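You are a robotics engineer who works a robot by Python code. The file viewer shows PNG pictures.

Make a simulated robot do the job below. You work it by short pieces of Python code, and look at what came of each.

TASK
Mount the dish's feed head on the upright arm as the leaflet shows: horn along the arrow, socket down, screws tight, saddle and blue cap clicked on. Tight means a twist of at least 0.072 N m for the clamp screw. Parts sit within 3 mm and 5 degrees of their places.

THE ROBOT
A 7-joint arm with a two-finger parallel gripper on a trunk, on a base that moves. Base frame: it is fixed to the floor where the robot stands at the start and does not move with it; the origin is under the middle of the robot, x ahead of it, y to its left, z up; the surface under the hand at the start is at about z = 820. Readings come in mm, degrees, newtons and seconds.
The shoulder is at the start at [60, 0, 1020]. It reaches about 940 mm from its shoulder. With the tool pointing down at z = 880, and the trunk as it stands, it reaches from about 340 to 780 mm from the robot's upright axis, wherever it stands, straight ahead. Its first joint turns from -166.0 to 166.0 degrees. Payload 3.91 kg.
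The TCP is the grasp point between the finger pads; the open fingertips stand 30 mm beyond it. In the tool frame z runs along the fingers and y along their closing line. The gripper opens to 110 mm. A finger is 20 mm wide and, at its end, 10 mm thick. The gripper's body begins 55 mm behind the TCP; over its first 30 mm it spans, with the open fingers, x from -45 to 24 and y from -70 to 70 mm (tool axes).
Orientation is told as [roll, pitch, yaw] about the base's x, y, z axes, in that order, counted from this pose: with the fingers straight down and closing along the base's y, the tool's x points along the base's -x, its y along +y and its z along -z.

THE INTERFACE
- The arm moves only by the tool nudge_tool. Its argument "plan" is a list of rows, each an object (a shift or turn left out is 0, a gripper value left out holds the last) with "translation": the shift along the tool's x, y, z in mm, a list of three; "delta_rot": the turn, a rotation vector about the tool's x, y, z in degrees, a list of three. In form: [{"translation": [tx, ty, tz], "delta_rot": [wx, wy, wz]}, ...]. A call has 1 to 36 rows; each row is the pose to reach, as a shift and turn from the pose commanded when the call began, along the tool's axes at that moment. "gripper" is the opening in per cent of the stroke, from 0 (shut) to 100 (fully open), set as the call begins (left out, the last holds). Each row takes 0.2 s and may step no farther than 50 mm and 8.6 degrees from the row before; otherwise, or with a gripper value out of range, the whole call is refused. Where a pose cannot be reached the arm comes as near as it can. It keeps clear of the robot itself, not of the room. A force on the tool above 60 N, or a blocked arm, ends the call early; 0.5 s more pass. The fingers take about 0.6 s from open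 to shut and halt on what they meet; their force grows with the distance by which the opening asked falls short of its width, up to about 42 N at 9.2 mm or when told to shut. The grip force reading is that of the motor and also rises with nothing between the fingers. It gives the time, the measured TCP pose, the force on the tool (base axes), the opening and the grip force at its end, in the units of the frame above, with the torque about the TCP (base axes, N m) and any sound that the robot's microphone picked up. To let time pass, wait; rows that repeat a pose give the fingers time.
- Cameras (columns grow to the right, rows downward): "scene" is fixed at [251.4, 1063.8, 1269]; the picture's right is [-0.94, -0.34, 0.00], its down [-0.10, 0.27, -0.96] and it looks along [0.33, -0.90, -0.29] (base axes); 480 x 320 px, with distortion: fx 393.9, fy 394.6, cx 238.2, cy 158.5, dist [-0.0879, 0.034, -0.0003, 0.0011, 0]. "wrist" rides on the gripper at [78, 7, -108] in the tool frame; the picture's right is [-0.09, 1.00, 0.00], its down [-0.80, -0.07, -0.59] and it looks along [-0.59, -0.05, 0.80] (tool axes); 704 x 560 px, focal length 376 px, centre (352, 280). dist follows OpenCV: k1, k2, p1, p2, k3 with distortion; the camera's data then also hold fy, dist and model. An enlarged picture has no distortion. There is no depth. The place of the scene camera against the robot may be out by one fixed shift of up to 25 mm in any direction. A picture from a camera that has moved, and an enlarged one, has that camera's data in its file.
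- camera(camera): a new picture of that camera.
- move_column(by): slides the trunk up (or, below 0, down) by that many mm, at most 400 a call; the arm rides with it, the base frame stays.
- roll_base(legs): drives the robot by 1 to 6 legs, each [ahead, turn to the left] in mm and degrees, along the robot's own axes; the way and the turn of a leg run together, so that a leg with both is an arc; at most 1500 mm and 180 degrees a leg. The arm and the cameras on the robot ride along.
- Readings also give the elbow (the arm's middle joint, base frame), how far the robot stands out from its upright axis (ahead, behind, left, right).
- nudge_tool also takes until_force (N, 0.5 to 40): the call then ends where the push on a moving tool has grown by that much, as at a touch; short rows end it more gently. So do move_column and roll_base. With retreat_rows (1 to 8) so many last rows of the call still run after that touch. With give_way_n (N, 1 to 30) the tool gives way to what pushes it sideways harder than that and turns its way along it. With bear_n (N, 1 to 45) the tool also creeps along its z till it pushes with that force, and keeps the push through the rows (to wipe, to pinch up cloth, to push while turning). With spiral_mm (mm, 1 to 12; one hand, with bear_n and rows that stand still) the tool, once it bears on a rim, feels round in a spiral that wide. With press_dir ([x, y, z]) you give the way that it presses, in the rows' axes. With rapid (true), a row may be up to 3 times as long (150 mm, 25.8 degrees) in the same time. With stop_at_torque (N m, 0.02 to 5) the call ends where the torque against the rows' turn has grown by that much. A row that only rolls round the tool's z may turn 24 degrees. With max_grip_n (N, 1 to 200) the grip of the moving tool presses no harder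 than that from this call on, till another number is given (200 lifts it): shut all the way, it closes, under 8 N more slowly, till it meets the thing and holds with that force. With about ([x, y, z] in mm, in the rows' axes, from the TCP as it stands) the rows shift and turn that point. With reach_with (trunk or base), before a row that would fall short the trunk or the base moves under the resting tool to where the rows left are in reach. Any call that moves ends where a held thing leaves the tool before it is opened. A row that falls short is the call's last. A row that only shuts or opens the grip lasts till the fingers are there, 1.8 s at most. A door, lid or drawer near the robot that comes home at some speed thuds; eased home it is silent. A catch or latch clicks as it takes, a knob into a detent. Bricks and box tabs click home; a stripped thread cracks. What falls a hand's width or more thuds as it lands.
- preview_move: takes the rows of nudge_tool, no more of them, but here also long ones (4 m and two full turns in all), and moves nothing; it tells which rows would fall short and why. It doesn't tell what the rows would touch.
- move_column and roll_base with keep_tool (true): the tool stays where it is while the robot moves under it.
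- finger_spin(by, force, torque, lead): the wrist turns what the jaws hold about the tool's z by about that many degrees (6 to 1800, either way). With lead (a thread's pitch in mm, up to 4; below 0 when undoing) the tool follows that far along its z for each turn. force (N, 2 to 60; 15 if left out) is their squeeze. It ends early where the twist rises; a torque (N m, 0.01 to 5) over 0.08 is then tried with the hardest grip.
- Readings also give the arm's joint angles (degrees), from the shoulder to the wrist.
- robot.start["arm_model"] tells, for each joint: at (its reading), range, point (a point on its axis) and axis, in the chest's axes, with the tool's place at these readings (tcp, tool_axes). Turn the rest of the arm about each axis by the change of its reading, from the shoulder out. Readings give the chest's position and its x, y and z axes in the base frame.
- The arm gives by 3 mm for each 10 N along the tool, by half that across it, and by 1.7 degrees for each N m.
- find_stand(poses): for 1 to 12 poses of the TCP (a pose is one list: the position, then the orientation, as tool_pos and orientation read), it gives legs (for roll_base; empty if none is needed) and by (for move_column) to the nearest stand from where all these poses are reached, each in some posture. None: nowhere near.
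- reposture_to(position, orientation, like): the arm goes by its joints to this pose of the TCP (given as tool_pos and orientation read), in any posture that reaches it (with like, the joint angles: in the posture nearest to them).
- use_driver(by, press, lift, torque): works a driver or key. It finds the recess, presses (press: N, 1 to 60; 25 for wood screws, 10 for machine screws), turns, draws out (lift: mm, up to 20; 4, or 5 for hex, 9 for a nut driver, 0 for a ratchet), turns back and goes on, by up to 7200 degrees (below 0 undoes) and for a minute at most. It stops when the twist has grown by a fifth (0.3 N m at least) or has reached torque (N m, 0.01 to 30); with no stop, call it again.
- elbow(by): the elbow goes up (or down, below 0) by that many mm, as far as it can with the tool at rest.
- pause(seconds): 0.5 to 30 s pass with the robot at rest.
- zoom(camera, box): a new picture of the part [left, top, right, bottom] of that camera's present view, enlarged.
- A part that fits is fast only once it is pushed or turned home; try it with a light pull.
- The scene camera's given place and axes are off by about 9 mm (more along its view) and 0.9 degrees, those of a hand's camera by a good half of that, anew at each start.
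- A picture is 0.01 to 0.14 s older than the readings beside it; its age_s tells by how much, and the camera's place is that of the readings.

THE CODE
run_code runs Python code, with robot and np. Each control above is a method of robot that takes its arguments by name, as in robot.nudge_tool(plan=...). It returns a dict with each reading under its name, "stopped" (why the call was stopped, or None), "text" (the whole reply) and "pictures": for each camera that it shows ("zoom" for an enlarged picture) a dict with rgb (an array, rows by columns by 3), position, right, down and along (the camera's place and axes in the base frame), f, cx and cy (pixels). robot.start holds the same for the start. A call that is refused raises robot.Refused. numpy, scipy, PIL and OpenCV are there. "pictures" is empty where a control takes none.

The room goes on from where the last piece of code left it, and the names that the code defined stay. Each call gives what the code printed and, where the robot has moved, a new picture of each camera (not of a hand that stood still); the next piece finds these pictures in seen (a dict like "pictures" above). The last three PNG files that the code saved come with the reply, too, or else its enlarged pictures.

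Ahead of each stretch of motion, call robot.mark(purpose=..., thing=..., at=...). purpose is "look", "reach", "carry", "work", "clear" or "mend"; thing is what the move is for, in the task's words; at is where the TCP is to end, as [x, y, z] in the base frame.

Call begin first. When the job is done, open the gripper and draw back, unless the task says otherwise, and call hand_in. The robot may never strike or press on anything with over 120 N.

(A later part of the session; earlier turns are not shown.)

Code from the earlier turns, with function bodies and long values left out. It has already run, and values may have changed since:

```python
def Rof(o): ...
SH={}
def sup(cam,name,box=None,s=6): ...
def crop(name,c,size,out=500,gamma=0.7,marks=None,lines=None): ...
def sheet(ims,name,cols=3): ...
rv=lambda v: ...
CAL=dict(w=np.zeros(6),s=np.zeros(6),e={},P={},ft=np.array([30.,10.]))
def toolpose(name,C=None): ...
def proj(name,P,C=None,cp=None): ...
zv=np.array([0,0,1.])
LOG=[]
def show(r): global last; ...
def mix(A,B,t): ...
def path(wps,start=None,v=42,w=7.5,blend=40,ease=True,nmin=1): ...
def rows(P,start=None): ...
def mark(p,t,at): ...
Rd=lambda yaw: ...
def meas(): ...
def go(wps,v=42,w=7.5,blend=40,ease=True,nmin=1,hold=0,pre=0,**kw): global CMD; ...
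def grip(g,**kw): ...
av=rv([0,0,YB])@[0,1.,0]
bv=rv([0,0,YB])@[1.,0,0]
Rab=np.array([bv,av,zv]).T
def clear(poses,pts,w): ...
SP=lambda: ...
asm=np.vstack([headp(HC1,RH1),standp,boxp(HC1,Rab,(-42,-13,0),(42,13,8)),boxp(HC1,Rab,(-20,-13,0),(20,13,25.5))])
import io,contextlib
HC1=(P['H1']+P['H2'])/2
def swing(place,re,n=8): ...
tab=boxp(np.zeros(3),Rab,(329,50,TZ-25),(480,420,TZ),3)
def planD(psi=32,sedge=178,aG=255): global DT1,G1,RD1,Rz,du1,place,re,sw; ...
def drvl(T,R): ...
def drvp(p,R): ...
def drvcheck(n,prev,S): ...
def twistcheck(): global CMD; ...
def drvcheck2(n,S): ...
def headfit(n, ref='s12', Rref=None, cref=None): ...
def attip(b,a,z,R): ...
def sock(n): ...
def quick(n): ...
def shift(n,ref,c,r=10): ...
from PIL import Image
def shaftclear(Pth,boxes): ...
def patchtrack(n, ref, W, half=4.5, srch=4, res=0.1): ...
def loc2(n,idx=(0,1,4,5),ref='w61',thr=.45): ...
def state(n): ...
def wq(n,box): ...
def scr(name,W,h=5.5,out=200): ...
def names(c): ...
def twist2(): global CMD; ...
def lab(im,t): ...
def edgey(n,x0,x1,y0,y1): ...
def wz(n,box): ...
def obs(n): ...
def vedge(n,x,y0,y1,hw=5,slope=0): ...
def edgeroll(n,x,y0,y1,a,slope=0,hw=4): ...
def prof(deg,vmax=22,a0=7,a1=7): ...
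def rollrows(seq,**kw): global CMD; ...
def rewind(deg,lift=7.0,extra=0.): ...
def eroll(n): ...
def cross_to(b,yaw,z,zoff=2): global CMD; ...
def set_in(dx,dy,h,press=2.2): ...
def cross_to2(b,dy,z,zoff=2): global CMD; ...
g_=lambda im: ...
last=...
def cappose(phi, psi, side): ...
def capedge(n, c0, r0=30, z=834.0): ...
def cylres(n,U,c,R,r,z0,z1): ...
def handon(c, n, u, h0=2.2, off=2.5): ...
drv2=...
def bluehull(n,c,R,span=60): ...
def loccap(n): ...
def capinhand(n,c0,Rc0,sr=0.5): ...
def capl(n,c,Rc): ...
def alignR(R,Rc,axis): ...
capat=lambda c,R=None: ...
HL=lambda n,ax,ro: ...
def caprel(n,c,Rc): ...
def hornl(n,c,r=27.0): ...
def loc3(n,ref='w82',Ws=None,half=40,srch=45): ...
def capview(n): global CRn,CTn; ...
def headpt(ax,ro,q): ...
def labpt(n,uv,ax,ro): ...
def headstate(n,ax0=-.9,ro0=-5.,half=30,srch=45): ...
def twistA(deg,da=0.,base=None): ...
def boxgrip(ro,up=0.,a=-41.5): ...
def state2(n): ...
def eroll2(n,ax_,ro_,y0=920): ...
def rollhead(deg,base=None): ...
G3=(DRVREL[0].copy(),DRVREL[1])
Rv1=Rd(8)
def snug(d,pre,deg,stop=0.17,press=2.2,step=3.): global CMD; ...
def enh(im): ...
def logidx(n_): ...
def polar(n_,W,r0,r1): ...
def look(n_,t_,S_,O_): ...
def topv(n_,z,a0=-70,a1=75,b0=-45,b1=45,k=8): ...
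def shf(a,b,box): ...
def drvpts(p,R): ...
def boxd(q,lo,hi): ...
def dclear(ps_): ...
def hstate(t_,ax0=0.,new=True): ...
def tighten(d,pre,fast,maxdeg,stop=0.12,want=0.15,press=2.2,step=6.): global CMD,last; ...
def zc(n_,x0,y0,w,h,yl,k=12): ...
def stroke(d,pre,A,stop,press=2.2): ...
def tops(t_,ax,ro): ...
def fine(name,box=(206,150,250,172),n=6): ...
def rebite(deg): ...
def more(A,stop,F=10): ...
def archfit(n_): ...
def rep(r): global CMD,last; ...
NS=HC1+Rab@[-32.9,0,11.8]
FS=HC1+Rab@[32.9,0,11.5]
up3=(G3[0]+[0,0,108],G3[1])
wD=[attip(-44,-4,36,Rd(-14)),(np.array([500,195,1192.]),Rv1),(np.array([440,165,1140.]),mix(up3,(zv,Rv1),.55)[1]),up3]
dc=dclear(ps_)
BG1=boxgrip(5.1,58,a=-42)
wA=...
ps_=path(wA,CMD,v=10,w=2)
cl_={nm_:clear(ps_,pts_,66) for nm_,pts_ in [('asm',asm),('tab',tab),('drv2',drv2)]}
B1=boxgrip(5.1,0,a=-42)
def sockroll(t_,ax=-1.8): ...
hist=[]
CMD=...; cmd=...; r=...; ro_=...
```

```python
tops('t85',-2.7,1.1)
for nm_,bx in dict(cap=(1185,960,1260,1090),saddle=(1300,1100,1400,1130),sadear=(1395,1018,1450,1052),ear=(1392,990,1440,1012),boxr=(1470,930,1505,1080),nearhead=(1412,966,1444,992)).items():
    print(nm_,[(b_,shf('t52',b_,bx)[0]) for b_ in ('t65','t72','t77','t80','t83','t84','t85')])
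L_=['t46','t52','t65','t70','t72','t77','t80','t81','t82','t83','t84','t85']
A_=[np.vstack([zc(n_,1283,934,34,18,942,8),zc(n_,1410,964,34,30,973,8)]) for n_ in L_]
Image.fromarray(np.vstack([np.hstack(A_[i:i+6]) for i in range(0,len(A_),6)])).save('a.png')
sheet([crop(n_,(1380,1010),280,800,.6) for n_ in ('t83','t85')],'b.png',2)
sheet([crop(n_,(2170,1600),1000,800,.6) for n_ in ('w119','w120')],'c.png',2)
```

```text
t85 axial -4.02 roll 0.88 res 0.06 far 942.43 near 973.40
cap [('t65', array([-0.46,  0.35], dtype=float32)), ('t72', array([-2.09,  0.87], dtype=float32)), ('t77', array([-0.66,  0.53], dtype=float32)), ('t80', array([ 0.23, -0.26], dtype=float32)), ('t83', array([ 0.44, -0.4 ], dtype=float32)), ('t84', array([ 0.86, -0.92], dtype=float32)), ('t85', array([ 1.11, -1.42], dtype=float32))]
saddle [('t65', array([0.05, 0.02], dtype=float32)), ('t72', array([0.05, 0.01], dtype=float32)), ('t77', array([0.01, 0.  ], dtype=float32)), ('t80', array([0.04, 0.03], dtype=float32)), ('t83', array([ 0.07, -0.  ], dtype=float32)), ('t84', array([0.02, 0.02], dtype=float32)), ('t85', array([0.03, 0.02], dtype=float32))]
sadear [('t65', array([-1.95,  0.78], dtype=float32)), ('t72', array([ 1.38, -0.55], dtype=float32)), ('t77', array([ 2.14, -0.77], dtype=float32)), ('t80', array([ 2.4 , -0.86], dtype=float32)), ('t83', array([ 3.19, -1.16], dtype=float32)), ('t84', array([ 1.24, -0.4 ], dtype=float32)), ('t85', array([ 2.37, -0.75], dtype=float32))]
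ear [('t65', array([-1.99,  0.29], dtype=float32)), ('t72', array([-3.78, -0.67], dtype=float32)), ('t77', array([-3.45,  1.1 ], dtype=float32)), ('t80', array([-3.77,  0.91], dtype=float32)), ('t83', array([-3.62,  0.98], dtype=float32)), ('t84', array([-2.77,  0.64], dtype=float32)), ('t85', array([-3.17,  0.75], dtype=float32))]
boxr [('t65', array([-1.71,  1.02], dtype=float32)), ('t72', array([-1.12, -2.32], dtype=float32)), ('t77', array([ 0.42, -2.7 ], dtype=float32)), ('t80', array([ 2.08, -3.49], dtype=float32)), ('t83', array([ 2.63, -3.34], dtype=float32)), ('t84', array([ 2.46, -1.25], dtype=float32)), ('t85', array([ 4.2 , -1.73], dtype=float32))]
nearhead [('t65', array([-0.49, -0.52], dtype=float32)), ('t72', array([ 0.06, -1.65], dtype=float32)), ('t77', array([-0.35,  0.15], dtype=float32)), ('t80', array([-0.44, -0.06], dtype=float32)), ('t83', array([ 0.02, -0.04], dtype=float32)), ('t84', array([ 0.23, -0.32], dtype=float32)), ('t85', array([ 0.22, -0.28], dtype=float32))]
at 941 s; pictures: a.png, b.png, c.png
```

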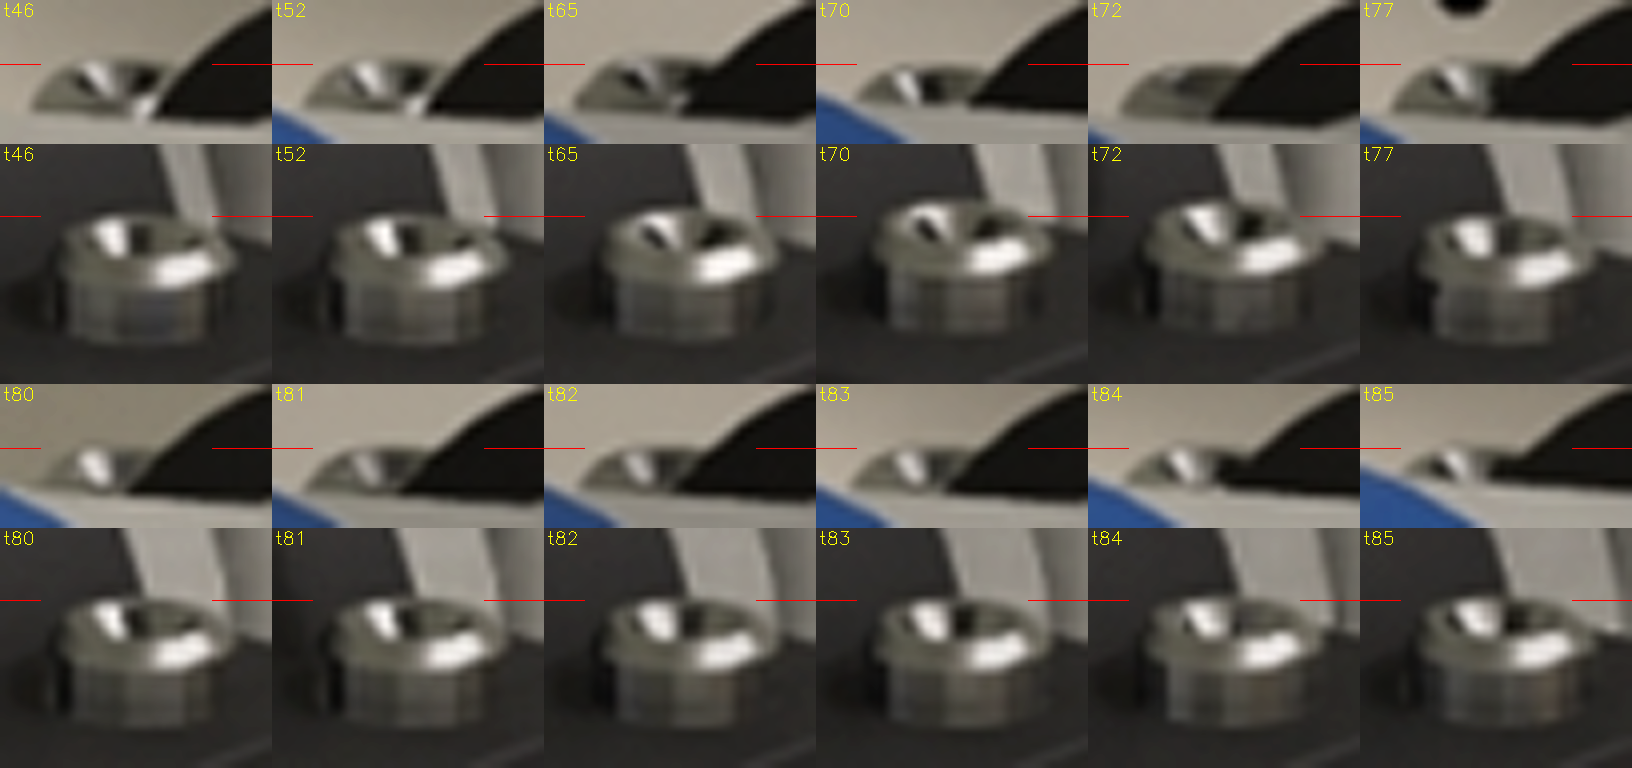

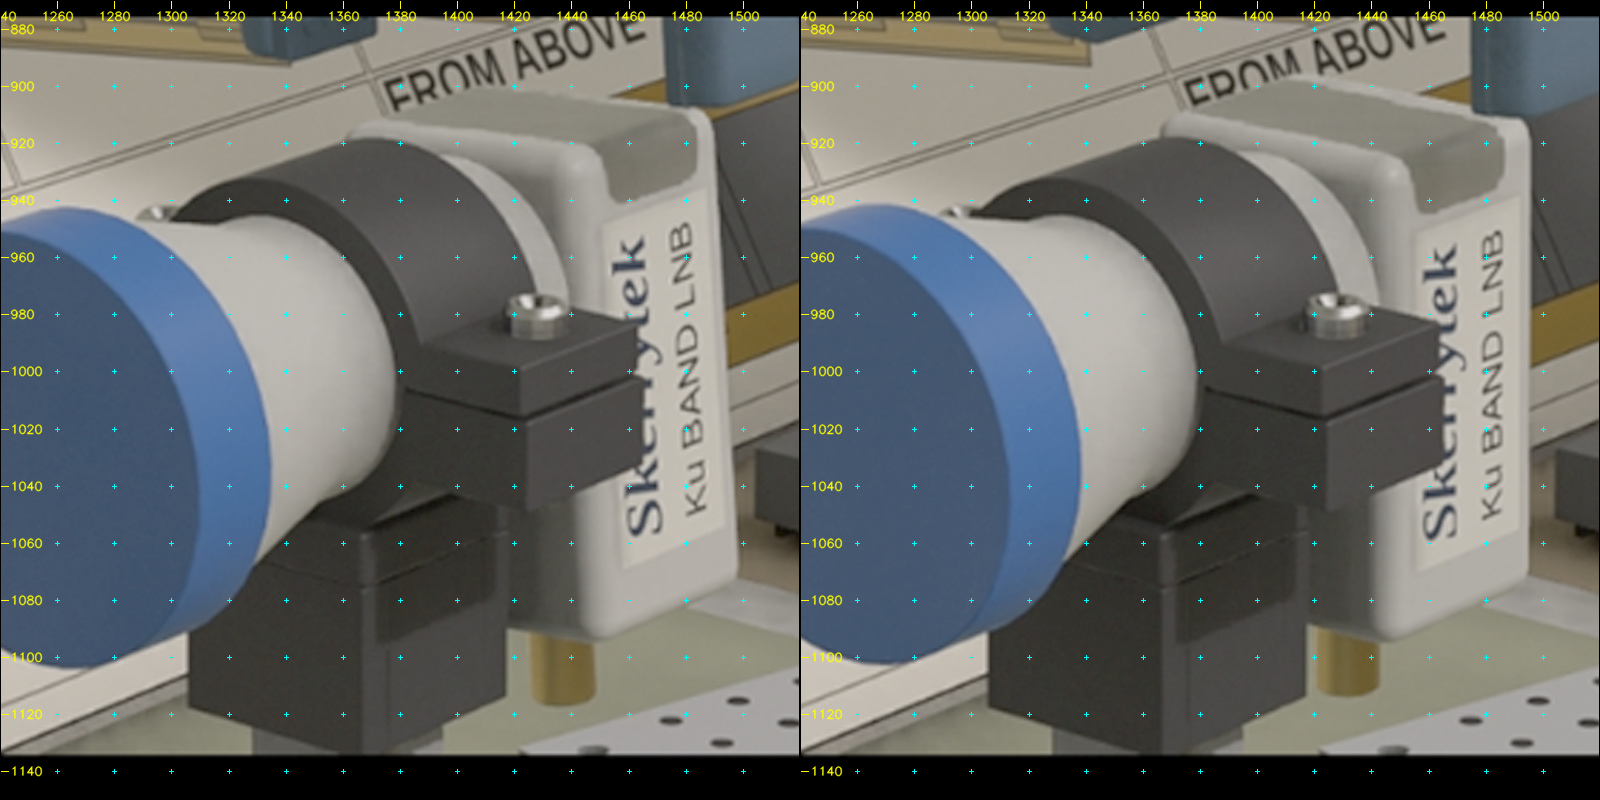

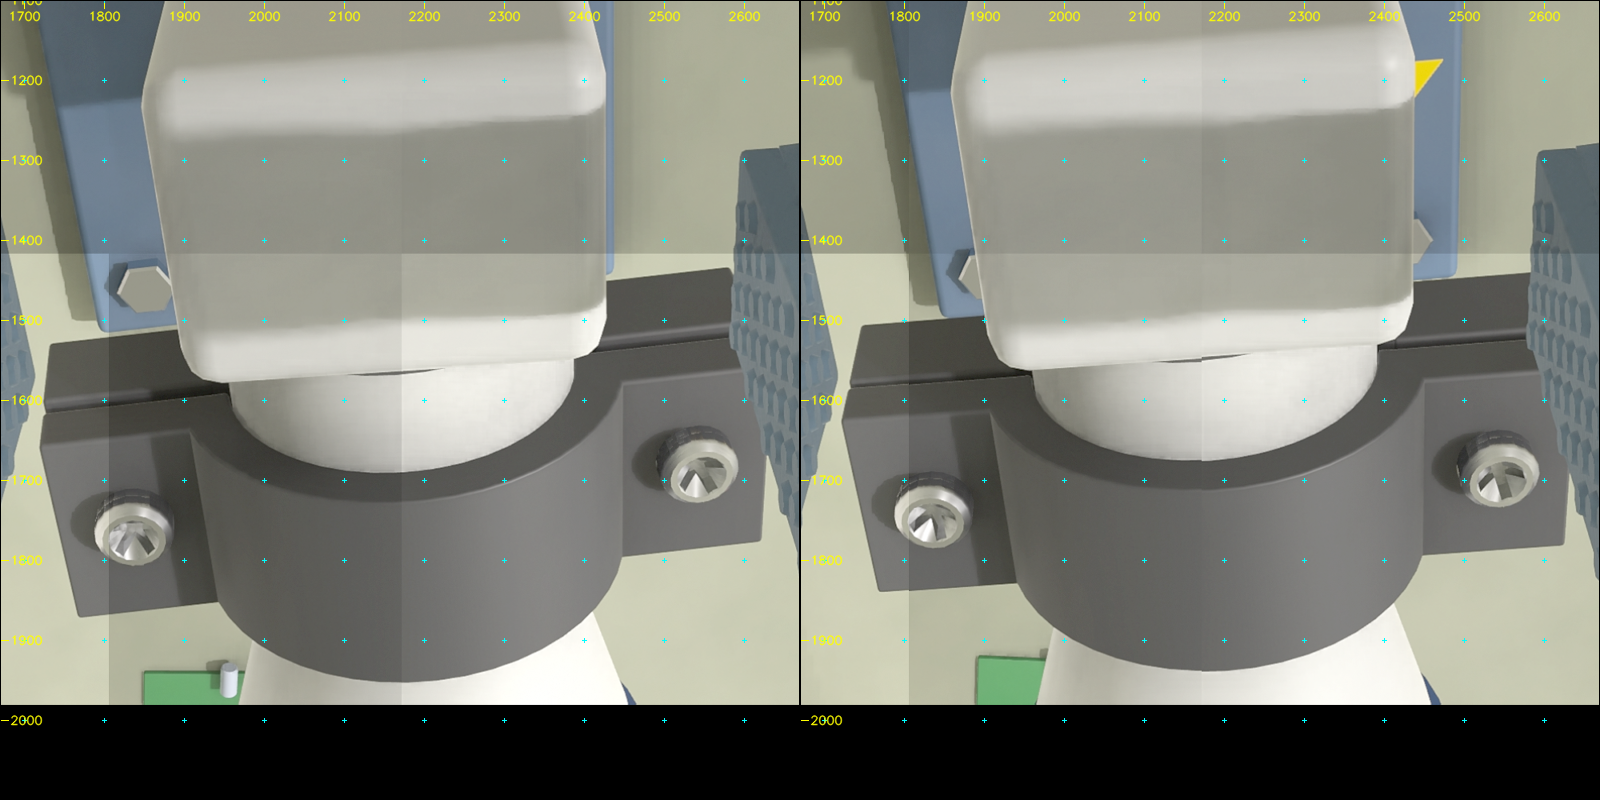

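```python
def capedge2(n_):
    im=SH[n_]['rgb'][1026:1040,1312:1356].astype(float); w_=((im[...,2]-im[...,0])/(im[...,0]+im[...,2])).mean(0); w_=np.clip((w_-0.03)/0.25,0,1); return 1312+w_.sum()
cal_=[(capedge2(n_),a_) for n_,a_ in (('t52',-1.35),('t72',.36),('t83',-1.94),('t85',-4.02),('t58',3.19),('t64',-3.82),('t65',-.47))]
KC=np.polyfit([c_[0] for c_ in cal_],[c_[1] for c_ in cal_],1); res_=[round(np.polyval(KC,e_)-a_,2) for e_,a_ in cal_]; print(KC,res_); assert np.abs(res_).max()<.6
def capax(t_='tt'): quick(t_); return float(np.polyval(KC,capedge2(t_)))
ax0=capax(); print('axial now',ax0)
AG=-40.5+ax0-.5
mark('mend','feed head, to centre it in the clamp',boxgrip(.5,0,a=-39.5)[0])
hist=[]
with contextlib.redirect_stdout(io.StringIO()):
    r=go([boxgrip(.8,0,a=AG)],v=22,blend=1); r=grip(0)
    axg=axp=capax(); s_=0.
    for sg,target in ((1,2.2),(-1,1.1)):
        for it in range(40):
            ax_=capax(); v_=sg*(ax_-axp); axp=ax_; Fa=-sg*float(np.array(last['force'])@av)
            hist.append((sg,round(s_,1),round(ax_,2),round(Fa,1),last['orientation'][0],last['t']))
            if sg*(ax_-target)+max(0,min(v_,1.))>0 or abs(s_)>45: break
            if v_<0.25 and Fa<38:
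                s_+=sg*float(np.clip(0.8*abs(target-ax_),1.5 if Fa>4 else 2.5,5.)); r=go([boxgrip(.5,0,a=AG+s_)],v=6,blend=1,ease=False)
        s_=ax_-axg; r=go([boxgrip(.5,0,a=AG+s_)],v=45,blend=1,ease=False); axp=capax()
    B3=boxgrip(.5,60,a=-42); mark('clear','feed head',B3[0])
    r=go([B3],v=22,blend=1,pre=2,gripper=60)
for h_ in hist: print(h_)
ax_=capax('t86'); tops('t86',ax_,.5); print(ax_,archfit('t86'),'ear',shf('t52','t86',(1392,990,1440,1012)))
wz('w121',[270,230,450,320]); print(capax('t87'))
```

```text
[ -0.6  799.36] [np.float64(0.14), np.float64(0.39), np.float64(0.13), np.float64(0.19), np.float64(-0.3), np.float64(-0.38), np.float64(-0.17)]
axial now -5.012764665075906
(1, 0.0, -6.28, 0.9, 0.8, 946.5)
(1, 5.0, -6.24, 10.9, 0.7, 947.4)
(1, 10.0, -4.23, 17.1, 0.6, 948.0)
(1, 10.0, -4.23, 17.1, 0.6, 948.0)
(1, 15.0, -0.66, 20.9, 0.5, 948.7)
(1, 15.0, -0.66, 20.9, 0.5, 948.7)
(1, 17.3, 2.95, 20.2, 0.5, 949.3)
(-1, 9.2, 4.36, -4.5, 0.4, 949.9)
(-1, 6.6, 4.28, 3.5, 0.4, 950.3)
(-1, 4.1, 3.95, 8.5, 0.3, 950.9)
(-1, 4.1, 3.95, 8.5, 0.3, 950.9)
(-1, 1.8, 2.41, 13.7, 0.3, 951.6)
(-1, 1.8, 2.41, 13.7, 0.3, 951.6)
(-1, 0.3, 0.85, 12.5, 0.4, 952.0)
t86 axial 0.01 roll 0.35 res 0.05 far 941.75 near 972.94
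0.409216086753986 (np.float64(926.9512020473476), np.float64(0.21774634937466472)) ear (array([-0.73, -0.52], dtype=float32), 0.995)
0.41070071625824767
at 955 s; pictures: scene, wrist, 3066_zoom.png, 3067_zoom.png, 3068_zoom.png
```

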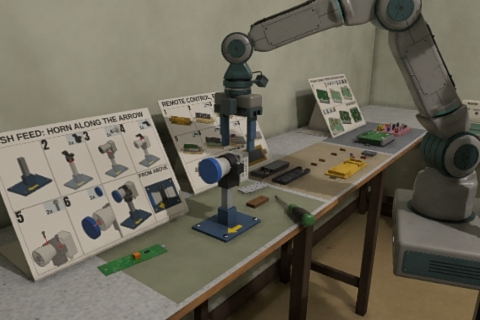

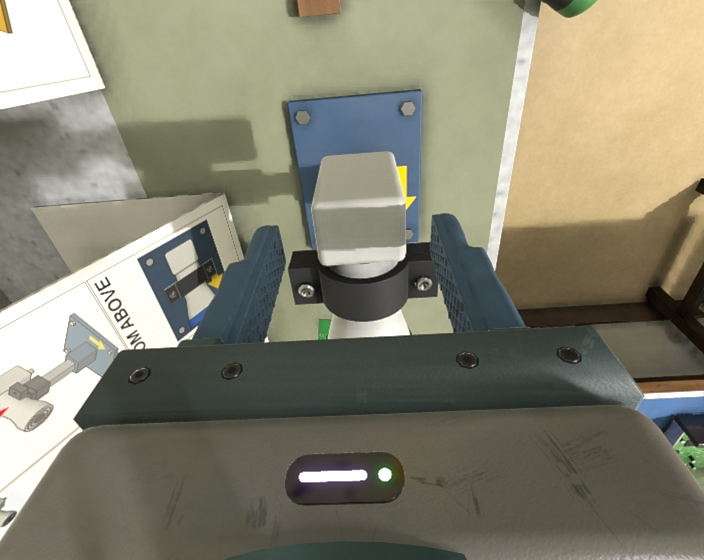

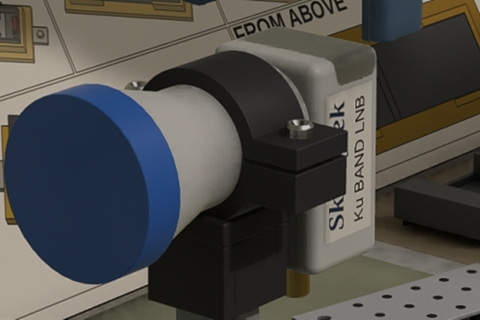

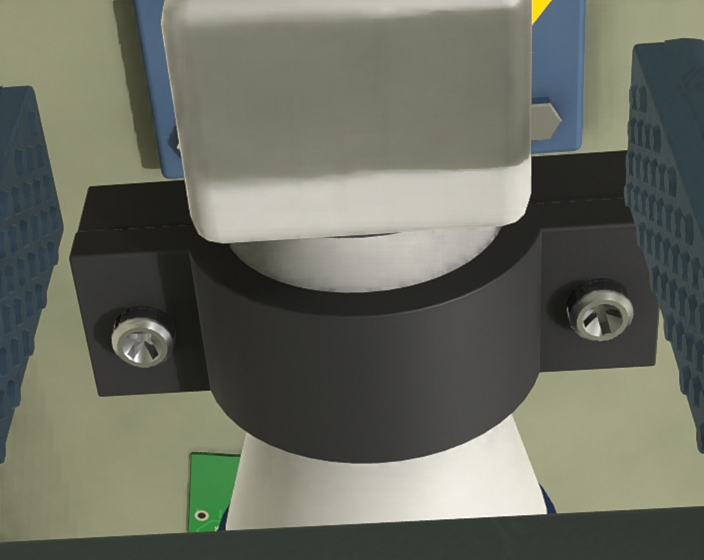

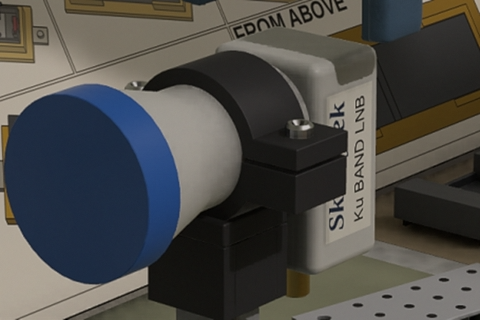

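```python
print(capax('t88')); tops('t88',0,.4)
sup('wrist','w122',[240,0,640,330]); CAL['e']['w122']=np.zeros(6)
print([(b_,shf('t52',b_,(1412,966,1444,992))[0][1]) for b_ in ('t1','t5','t7','t46','t54','t65','t67','t72','t77','t83','t85','t88')])
Image.fromarray(np.vstack([np.hstack([scr(n_,W_,8,300) for n_ in ('w119','w120','w122')]) for W_ in (NS,FS)]).astype(np.uint8)).save('cmp.png')
SH['sd0']=SH['s_']; sup('scene','sd1',[265,185,330,235])
sheet([crop(n_,(1755,1265),260,700,.6) for n_ in ('sd0','sd1')],'b.png',2)
print(capax('t89'))
```

```text
0.40885407580822175
t88 axial 0.01 roll 0.35 res 0.05 far 941.75 near 972.94
[('t1', np.float32(-0.34)), ('t5', np.float32(-0.24)), ('t7', np.float32(-0.24)), ('t46', np.float32(-0.01)), ('t54', np.float32(-0.61)), ('t65', np.float32(-0.52)), ('t67', np.float32(-1.44)), ('t72', np.float32(-1.65)), ('t77', np.float32(0.15)), ('t83', np.float32(-0.04)), ('t85', np.float32(-0.28)), ('t88', np.float32(-0.71))]
0.4130176882812293
at 955 s; pictures: cmp.png, b.png
```

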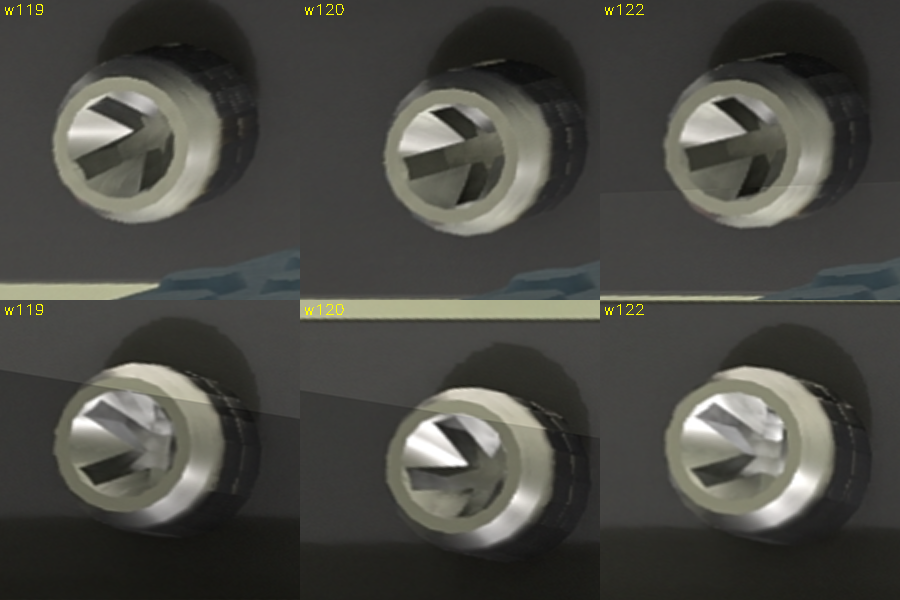

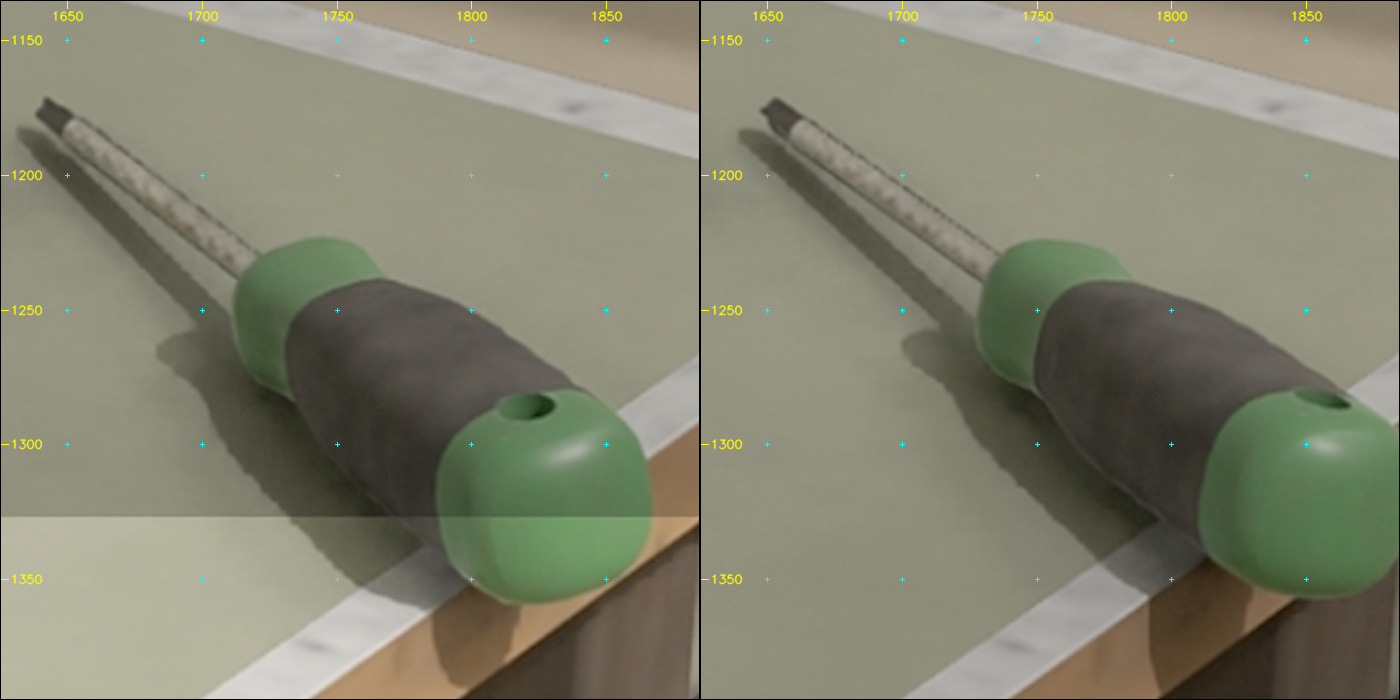

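```python
G4=(G3[0]+8.0*G3[1][:,1]+[0,0,-.2],G3[1]@rv([1.16,0,0])); ax_=G4[1][:,2]
wA=[(np.array([500,165,1060.]),mix(CMD,G4,.15)[1]),(np.array([399,140,960.]),mix(CMD,G4,.72)[1]),(G4[0]+[0,0,32]-8*ax_,G4[1]),G4]
ps_=path(wA,CMD,v=10,w=2)
cl_={nm_:clear(ps_,pts_,55) for nm_,pts_ in [('asm',asm),('tab',tab),('drv2',drv2+8*G3[1][:,1])]}; print(cl_)
assert cl_['tab'].min()>4 and cl_['asm'].min()>8
mark('mend','screwdriver, to snug the clamp screws again',G4[0])
r=go(wA,v=36,gripper=48,hold=1)
sup('wrist','w123',[100,0,600,330]); CAL['e']['w123']=np.zeros(6)
sheet([crop(n_,(2150,1200),1400,600,.6) for n_ in ('w91','w123')]+[crop('w123',(2135,880),120,600,.6)],'b.png',3)
```

```text
{'asm': array([ 48.45,  91.96, 134.97, 136.62,   9.58,  34.5 ,  11.95,  36.94]), 'tab': array([ 11.46,  54.32,  88.41, 102.87,   4.6 ,   6.25,   4.75,  15.39]), 'drv2': array([ 18.67,  53.67,  60.59, 123.67,  11.76,  10.94,  11.06,  11.66])}
rows 17
t: 958.8
tool_pos: [394.2, 142.0, 835.5]
orientation: [0.0, 86.4, 129.6]
force: [0.1, 0.6, -0.9]
ft_torque: [0.01, 0.02, 0.04]
width: 52.4
grip_force: 0.0
joint angles: [-68.2, 55.6, -13.1, 126.8, -68.8, 75.8, -2.4]
elbow: [190.0, 305.8, 1192.3]
joints allow a turn about the tool's z of: [230.0, -170.0]
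robot x, y, heading: [1.4, -2.4, 0.1]
chest position: [0.4, 0.3, 1009.6]
aim [391.36 143.   836.6 ] [  2.36  86.47 132.02] meas [392.84 142.66 835.25] [  0.25  86.42 129.91]
at 959 s; pictures: scene, wrist, b.png
```

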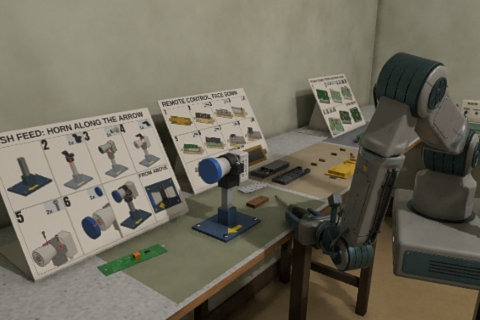

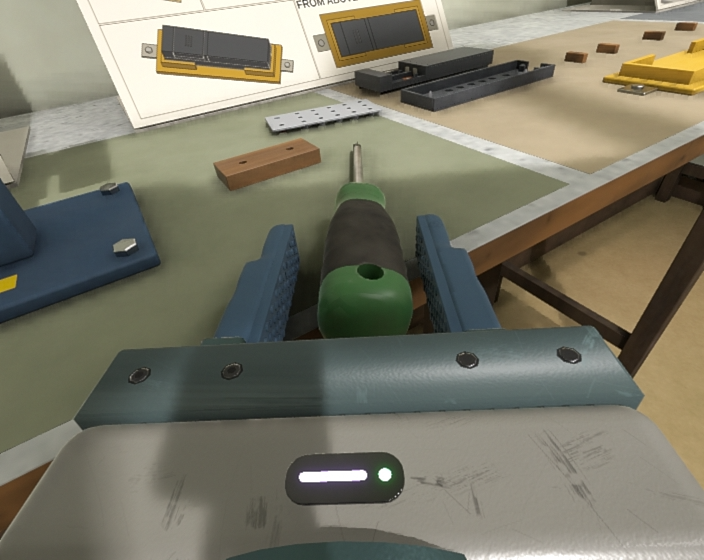

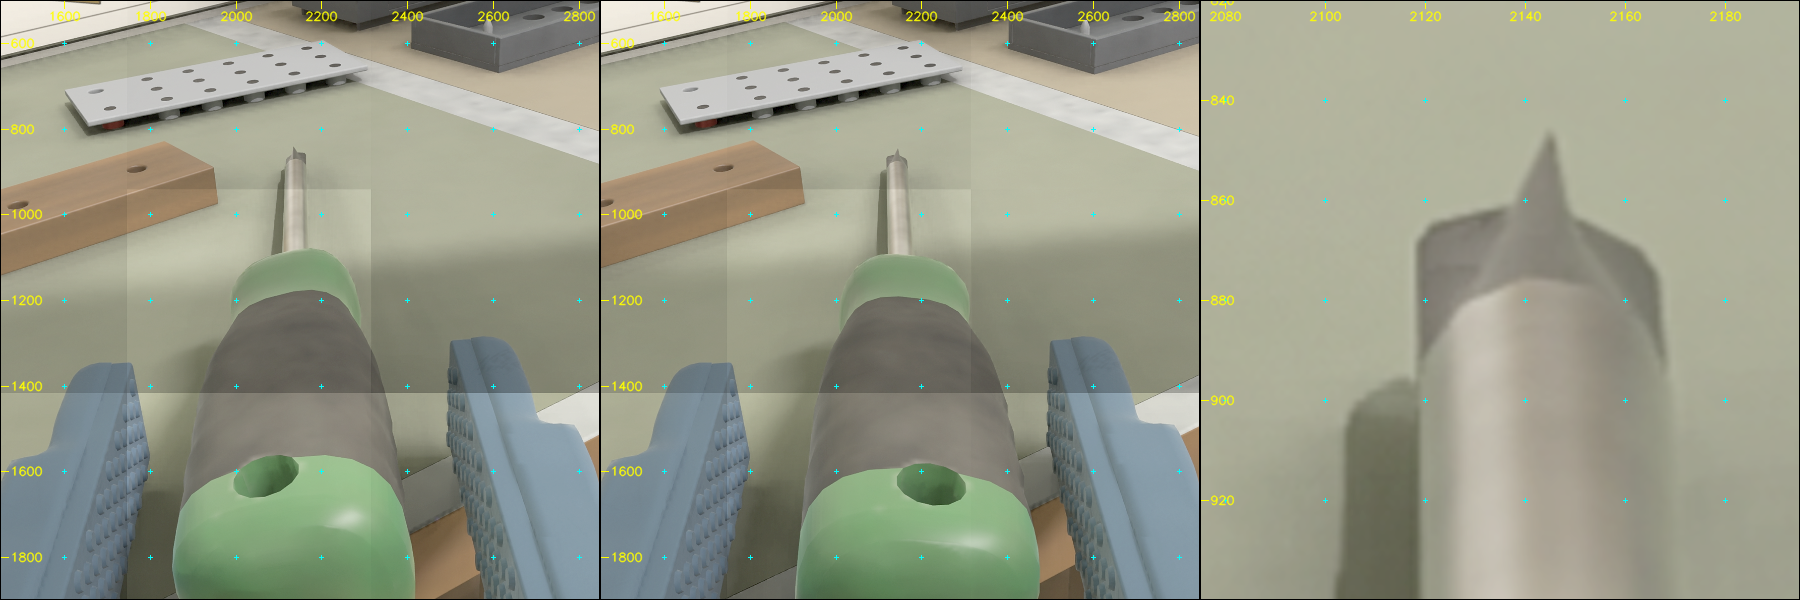

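```python
r=grip(0)
mark('mend','screwdriver, to snug the clamp screws again',G4[0]+[0,0,100])
r=show(robot.move_column(by=100)); CMD=(CMD[0]+[0,0,100],CMD[1]); print(meas()[0],CMD[0])
sup('wrist','w124',[240,100,480,330]); CAL['e']['w124']=np.zeros(6)
sheet([crop(n_,(2135,880),120,500,.6) for n_ in ('w92','w124')]+[crop(n_,(2120,1620),600,500,.6) for n_ in ('w92','w124')],'b.png',2)
```

```text
t: 959.8
tool_pos: [393.8, 141.9, 835.3]
orientation: [0.6, 86.7, 130.2]
force: [0.0, -0.1, 0.5]
mean force: [-0.28, 0.19, 0.6]
ft_torque: [0.0, 0.0, 0.0]
width: 33.2
grip_force: 42.1
joint angles: [-68.2, 55.5, -13.1, 126.8, -68.8, 75.9, -2.4]
elbow: [191.7, 307.6, 1195.6]
joints allow a turn about the tool's z of: [230.0, -170.0]
robot x, y, heading: [1.4, -2.4, 0.1]
chest position: [0.4, 0.3, 1009.6]
t: 961.6
tool_pos: [393.1, 142.1, 934.7]
orientation: [0.6, 86.6, 130.3]
force: [0.1, -0.4, -1.4]
ft_torque: [0.06, 0.04, -0.01]
width: 33.2
grip_force: 42.1
joint angles: [-68.7, 55.8, -13.6, 126.7, -68.5, 75.4, -2.5]
elbow: [187.4, 310.8, 1294.1]
robot x, y, heading: [1.4, -2.4, 0.1]
chest position: [0.3, 1.4, 1108.8]
[392.96 142.12 934.21] [391.36 143.   936.6 ]
at 962 s; pictures: scene, wrist, b.png
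```

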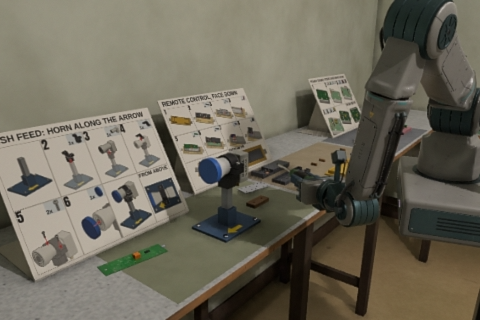

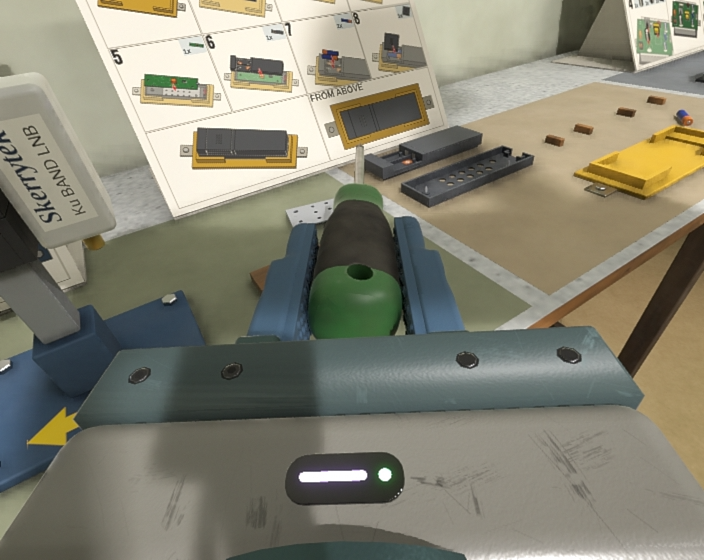

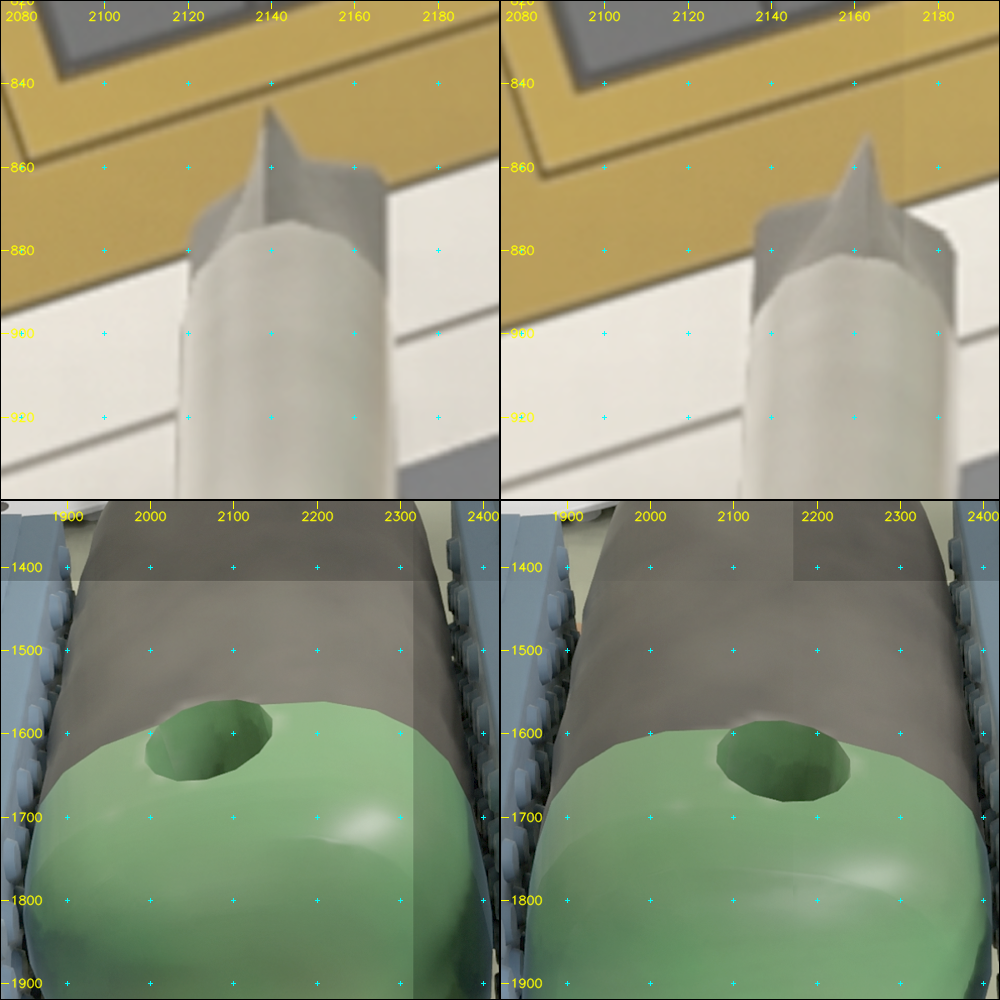

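```python
DTIP=np.array([-1.95,3.15,176.6]); NS=HC1+Rab@[-32.9,0,12.1]; FS=HC1+Rab@[32.9,0,11.6]
endN=attip(-32.9,0,18,Rd(4))
wF=[(np.array([440,165,1140.]),mix(CMD,(CMD[0],Rv1),.55)[1]),(np.array([497,200,1192.]),Rv1),attip(-38,-1,42,Rd(5)),endN]
dc=dclear(path(wF,CMD,v=8,w=3,blend=30)); print(dc[-14:]); assert dc.min()>3.5
mark('mend','near clamp screw',endN[0])
r=go(wF,v=30,w=7.5,blend=30,hold=1)
def look(n_,t_,S_,O_):
    sup('wrist',n_,[240,0,480,260]); CAL['e'][n_]=np.zeros(6); quick(t_)
    tp_,Rt_=toolpose(n_); print('tip',(tp_+Rt_@DTIP-HC1)@Rab,[proj(n_,W_) for W_ in (S_,O_)])
    sheet([crop(n_,(2160,865),140,500,.6,marks=[proj(n_,S_),proj(n_,tp_+Rt_@DTIP)]),crop(n_,proj(n_,O_),140,500,.6,marks=[proj(n_,O_)]),crop(t_,(1300,925) if (S_-HC1)@bv>0 else (1428,960),80,500,.6)],'b.png',3)
look('w125','t90',NS,FS); tops('t90',0,.4)
```

```text
[47.9 42.2 37.1 33.7 30.8 27.7 25.  22.5 20.1 16.2 10.4  6.4  5.3  4.7]
rows 24
t: 966.7
tool_pos: [535.4, 232.2, 1174.3]
orientation: [-0.3, -0.1, 3.8]
force: [-0.2, 0.5, -0.2]
ft_torque: [0.0, -0.01, -0.01]
width: 33.0
grip_force: 41.4
joint angles: [-40.4, 24.1, -19.9, 83.8, 7.9, 73.6, 15.8]
elbow: [211.4, 110.1, 1441.0]
joints allow a turn about the tool's z of: [190.0, -200.0]
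robot x, y, heading: [1.4, -2.4, 0.1]
chest position: [0.5, 1.5, 1108.8]
aim [ 535.28  232.44 1173.96] [0. 0. 4.] meas [ 535.55  232.3  1174.16] [-0.47 -0.1   3.78]
tip [-31.64  -1.42  18.12] [array([2172.98,  850.06]), array([2032.61, 1288.35])]
t90 axial 0.01 roll 0.37 res 0.05 far 941.39 near 972.93
at 967 s; pictures: scene, wrist, b.png
```

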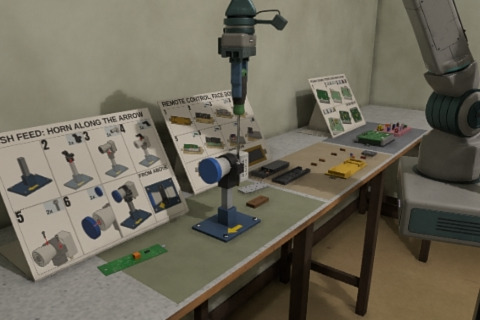

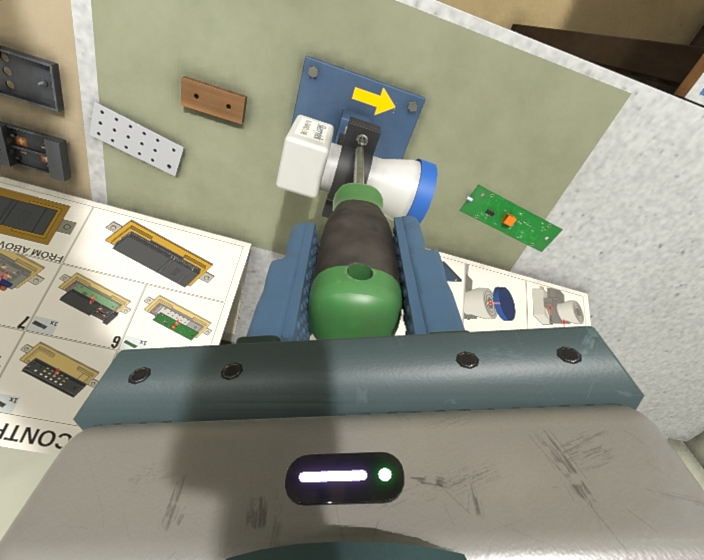

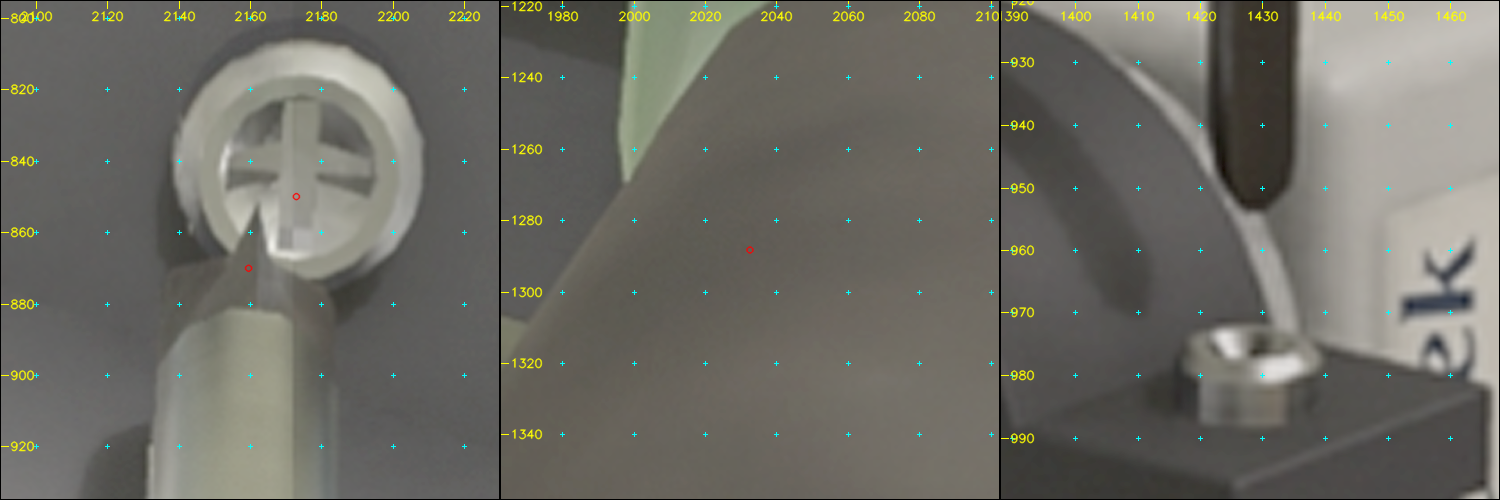

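```python
def rep(r):
    global last,CMD
    LOG.append({k:v for k,v in r.items() if k!='pictures'}); last=r; CMD=meas()
    print(r['t'],'tip',((np.array(r['tool_pos'])+Rof(r['orientation'])@DTIP-HC1)@Rab).round(1),'yaw',r['orientation'][2],'screw %.0f'%((-16-r['orientation'][2])%90),'F',r['force'],'T',r['ft_torque'],r['stopped'],[l for l in r['text'].split('\n') if 'heard' in l],r.get("joints allow a turn about the tool's z of")); return r
def finalsnug(d,pre,maxdeg,stop=.15,step=8.,press=2.4):
    ab=[float(x) for x in DTIP]; dx,dy,h=[float(x) for x in d]
    r0=robot.nudge_tool(plan=[dict(translation=[dx*k,dy*k,(h-1.5)*k],delta_rot=[0,0,pre*k]) for k in (.55,1.)],about=ab)
    zi=1.5+3.3+press; seq=[(3.,.5),(zi-1,1.),(zi,4.)]+[(zi+a*.8/360,a) for a in np.arange(4+step,maxdeg,step)]
    r1=robot.nudge_tool(plan=[dict(translation=[0,0,float(z)],delta_rot=[0,0,float(a)]) for z,a in seq],about=ab,stop_at_torque=stop)
    r2=robot.nudge_tool(plan=[dict(translation=[0,0,-z],delta_rot=[0,0,-a]) for z,a in ((3.,1.),(7.,1.5),(10.,1.5))],about=ab)
    for r in (r0,r1,r2): rep(r)
mark('mend','near clamp screw',attip(-32.9,0,8.8,Rd(-50))[0])
finalsnug([0.6,1.8,8.7],-5.,170)
for n_ in ('t91','t92'):
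    a_=capax(n_); tops(n_,a_,.4); print(a_,archfit(n_),'ear',shf('t52',n_,(1392,990,1440,1012))[0],'near',shf('t52',n_,(1412,966,1444,992))[0])
```

```text
967.4 tip [-33.4  -0.6  10.8] yaw 9.0 screw 65 F [0.4, 0.1, -0.4] T [-0.02, 0.01, 0.01] None [] [200.0, -200.0]
972.5 tip [-32.2  -0.7   5.7] yaw -154.9 screw 49 F [-0.9, -0.2, 5.9] T [-0.08, 0.23, 0.01] None [] [30.0, -360.0]
973.6 tip [-32.8   1.3  12.7] yaw -153.6 screw 48 F [0.1, -0.2, -0.6] T [0.01, -0.01, 0.0] None [] [30.0, -360.0]
t91 axial -0.59 roll -1.46 res 0.06 far 941.03 near 970.00
-0.25817247399152166 (np.float64(927.0981178118361), np.float64(0.2842828485663938)) ear [-0.63  0.68] near [-0.35  0.21]
t92 axial -0.59 roll -1.46 res 0.06 far 941.05 near 970.25
-0.22639679991402772 (np.float64(927.0958112878334), np.float64(0.27302525430501695)) ear [-0.68  0.64] near [-0.36  0.2 ]
at 974 s; pictures: scene, wrist, 3152_zoom.png, 3153_zoom.png, 3154_zoom.png
```

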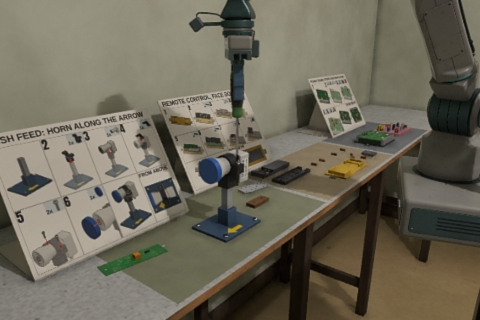

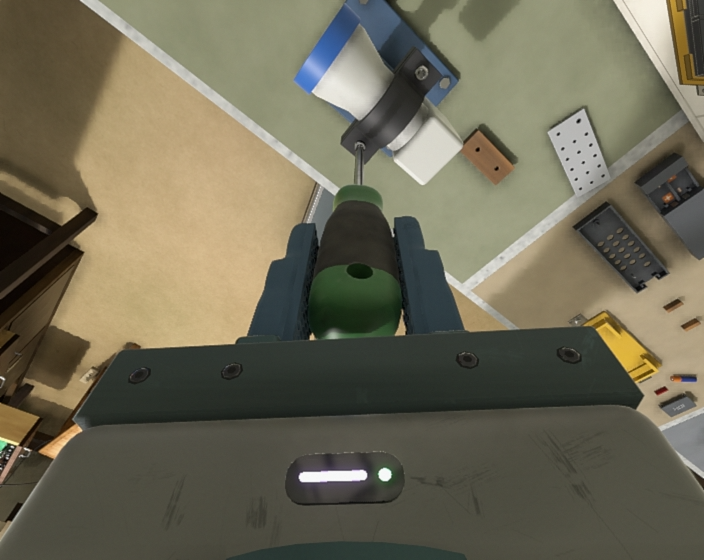

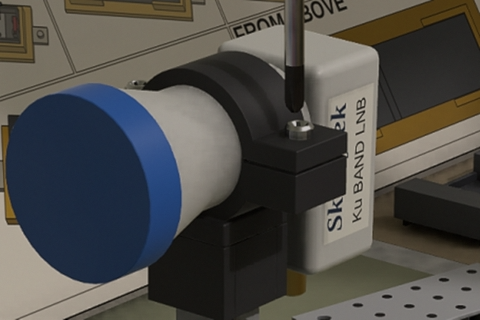

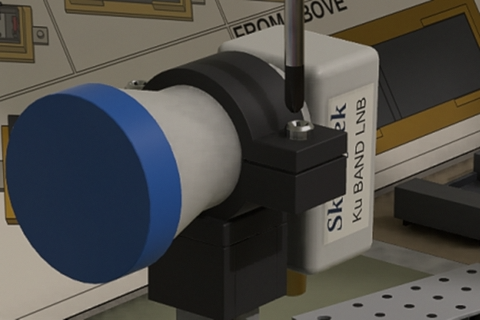

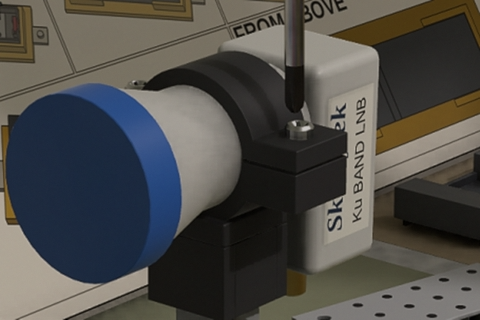

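```python
DTIP=np.array([-1.4,3.15,174.6]); NS=HC1+Rab@[-32.9,0,11.8]; FS=HC1+Rab@[32.9,0,11.9]
look('w126','t93',NS,FS); tops('t93',-.5,-1.5)
Image.fromarray(np.hstack([scr('w126',W_,8,400) for W_ in (NS,FS)]).astype(np.uint8)).save('cmp.png')
```

```text
tip [-30.77   2.87  15.29] [array([2165.41,  889.9 ]), array([2535.5 ,  447.06])]
t93 axial -0.67 roll -1.39 res 0.07 far 941.02 near 969.65
at 975 s; pictures: b.png, cmp.png
```

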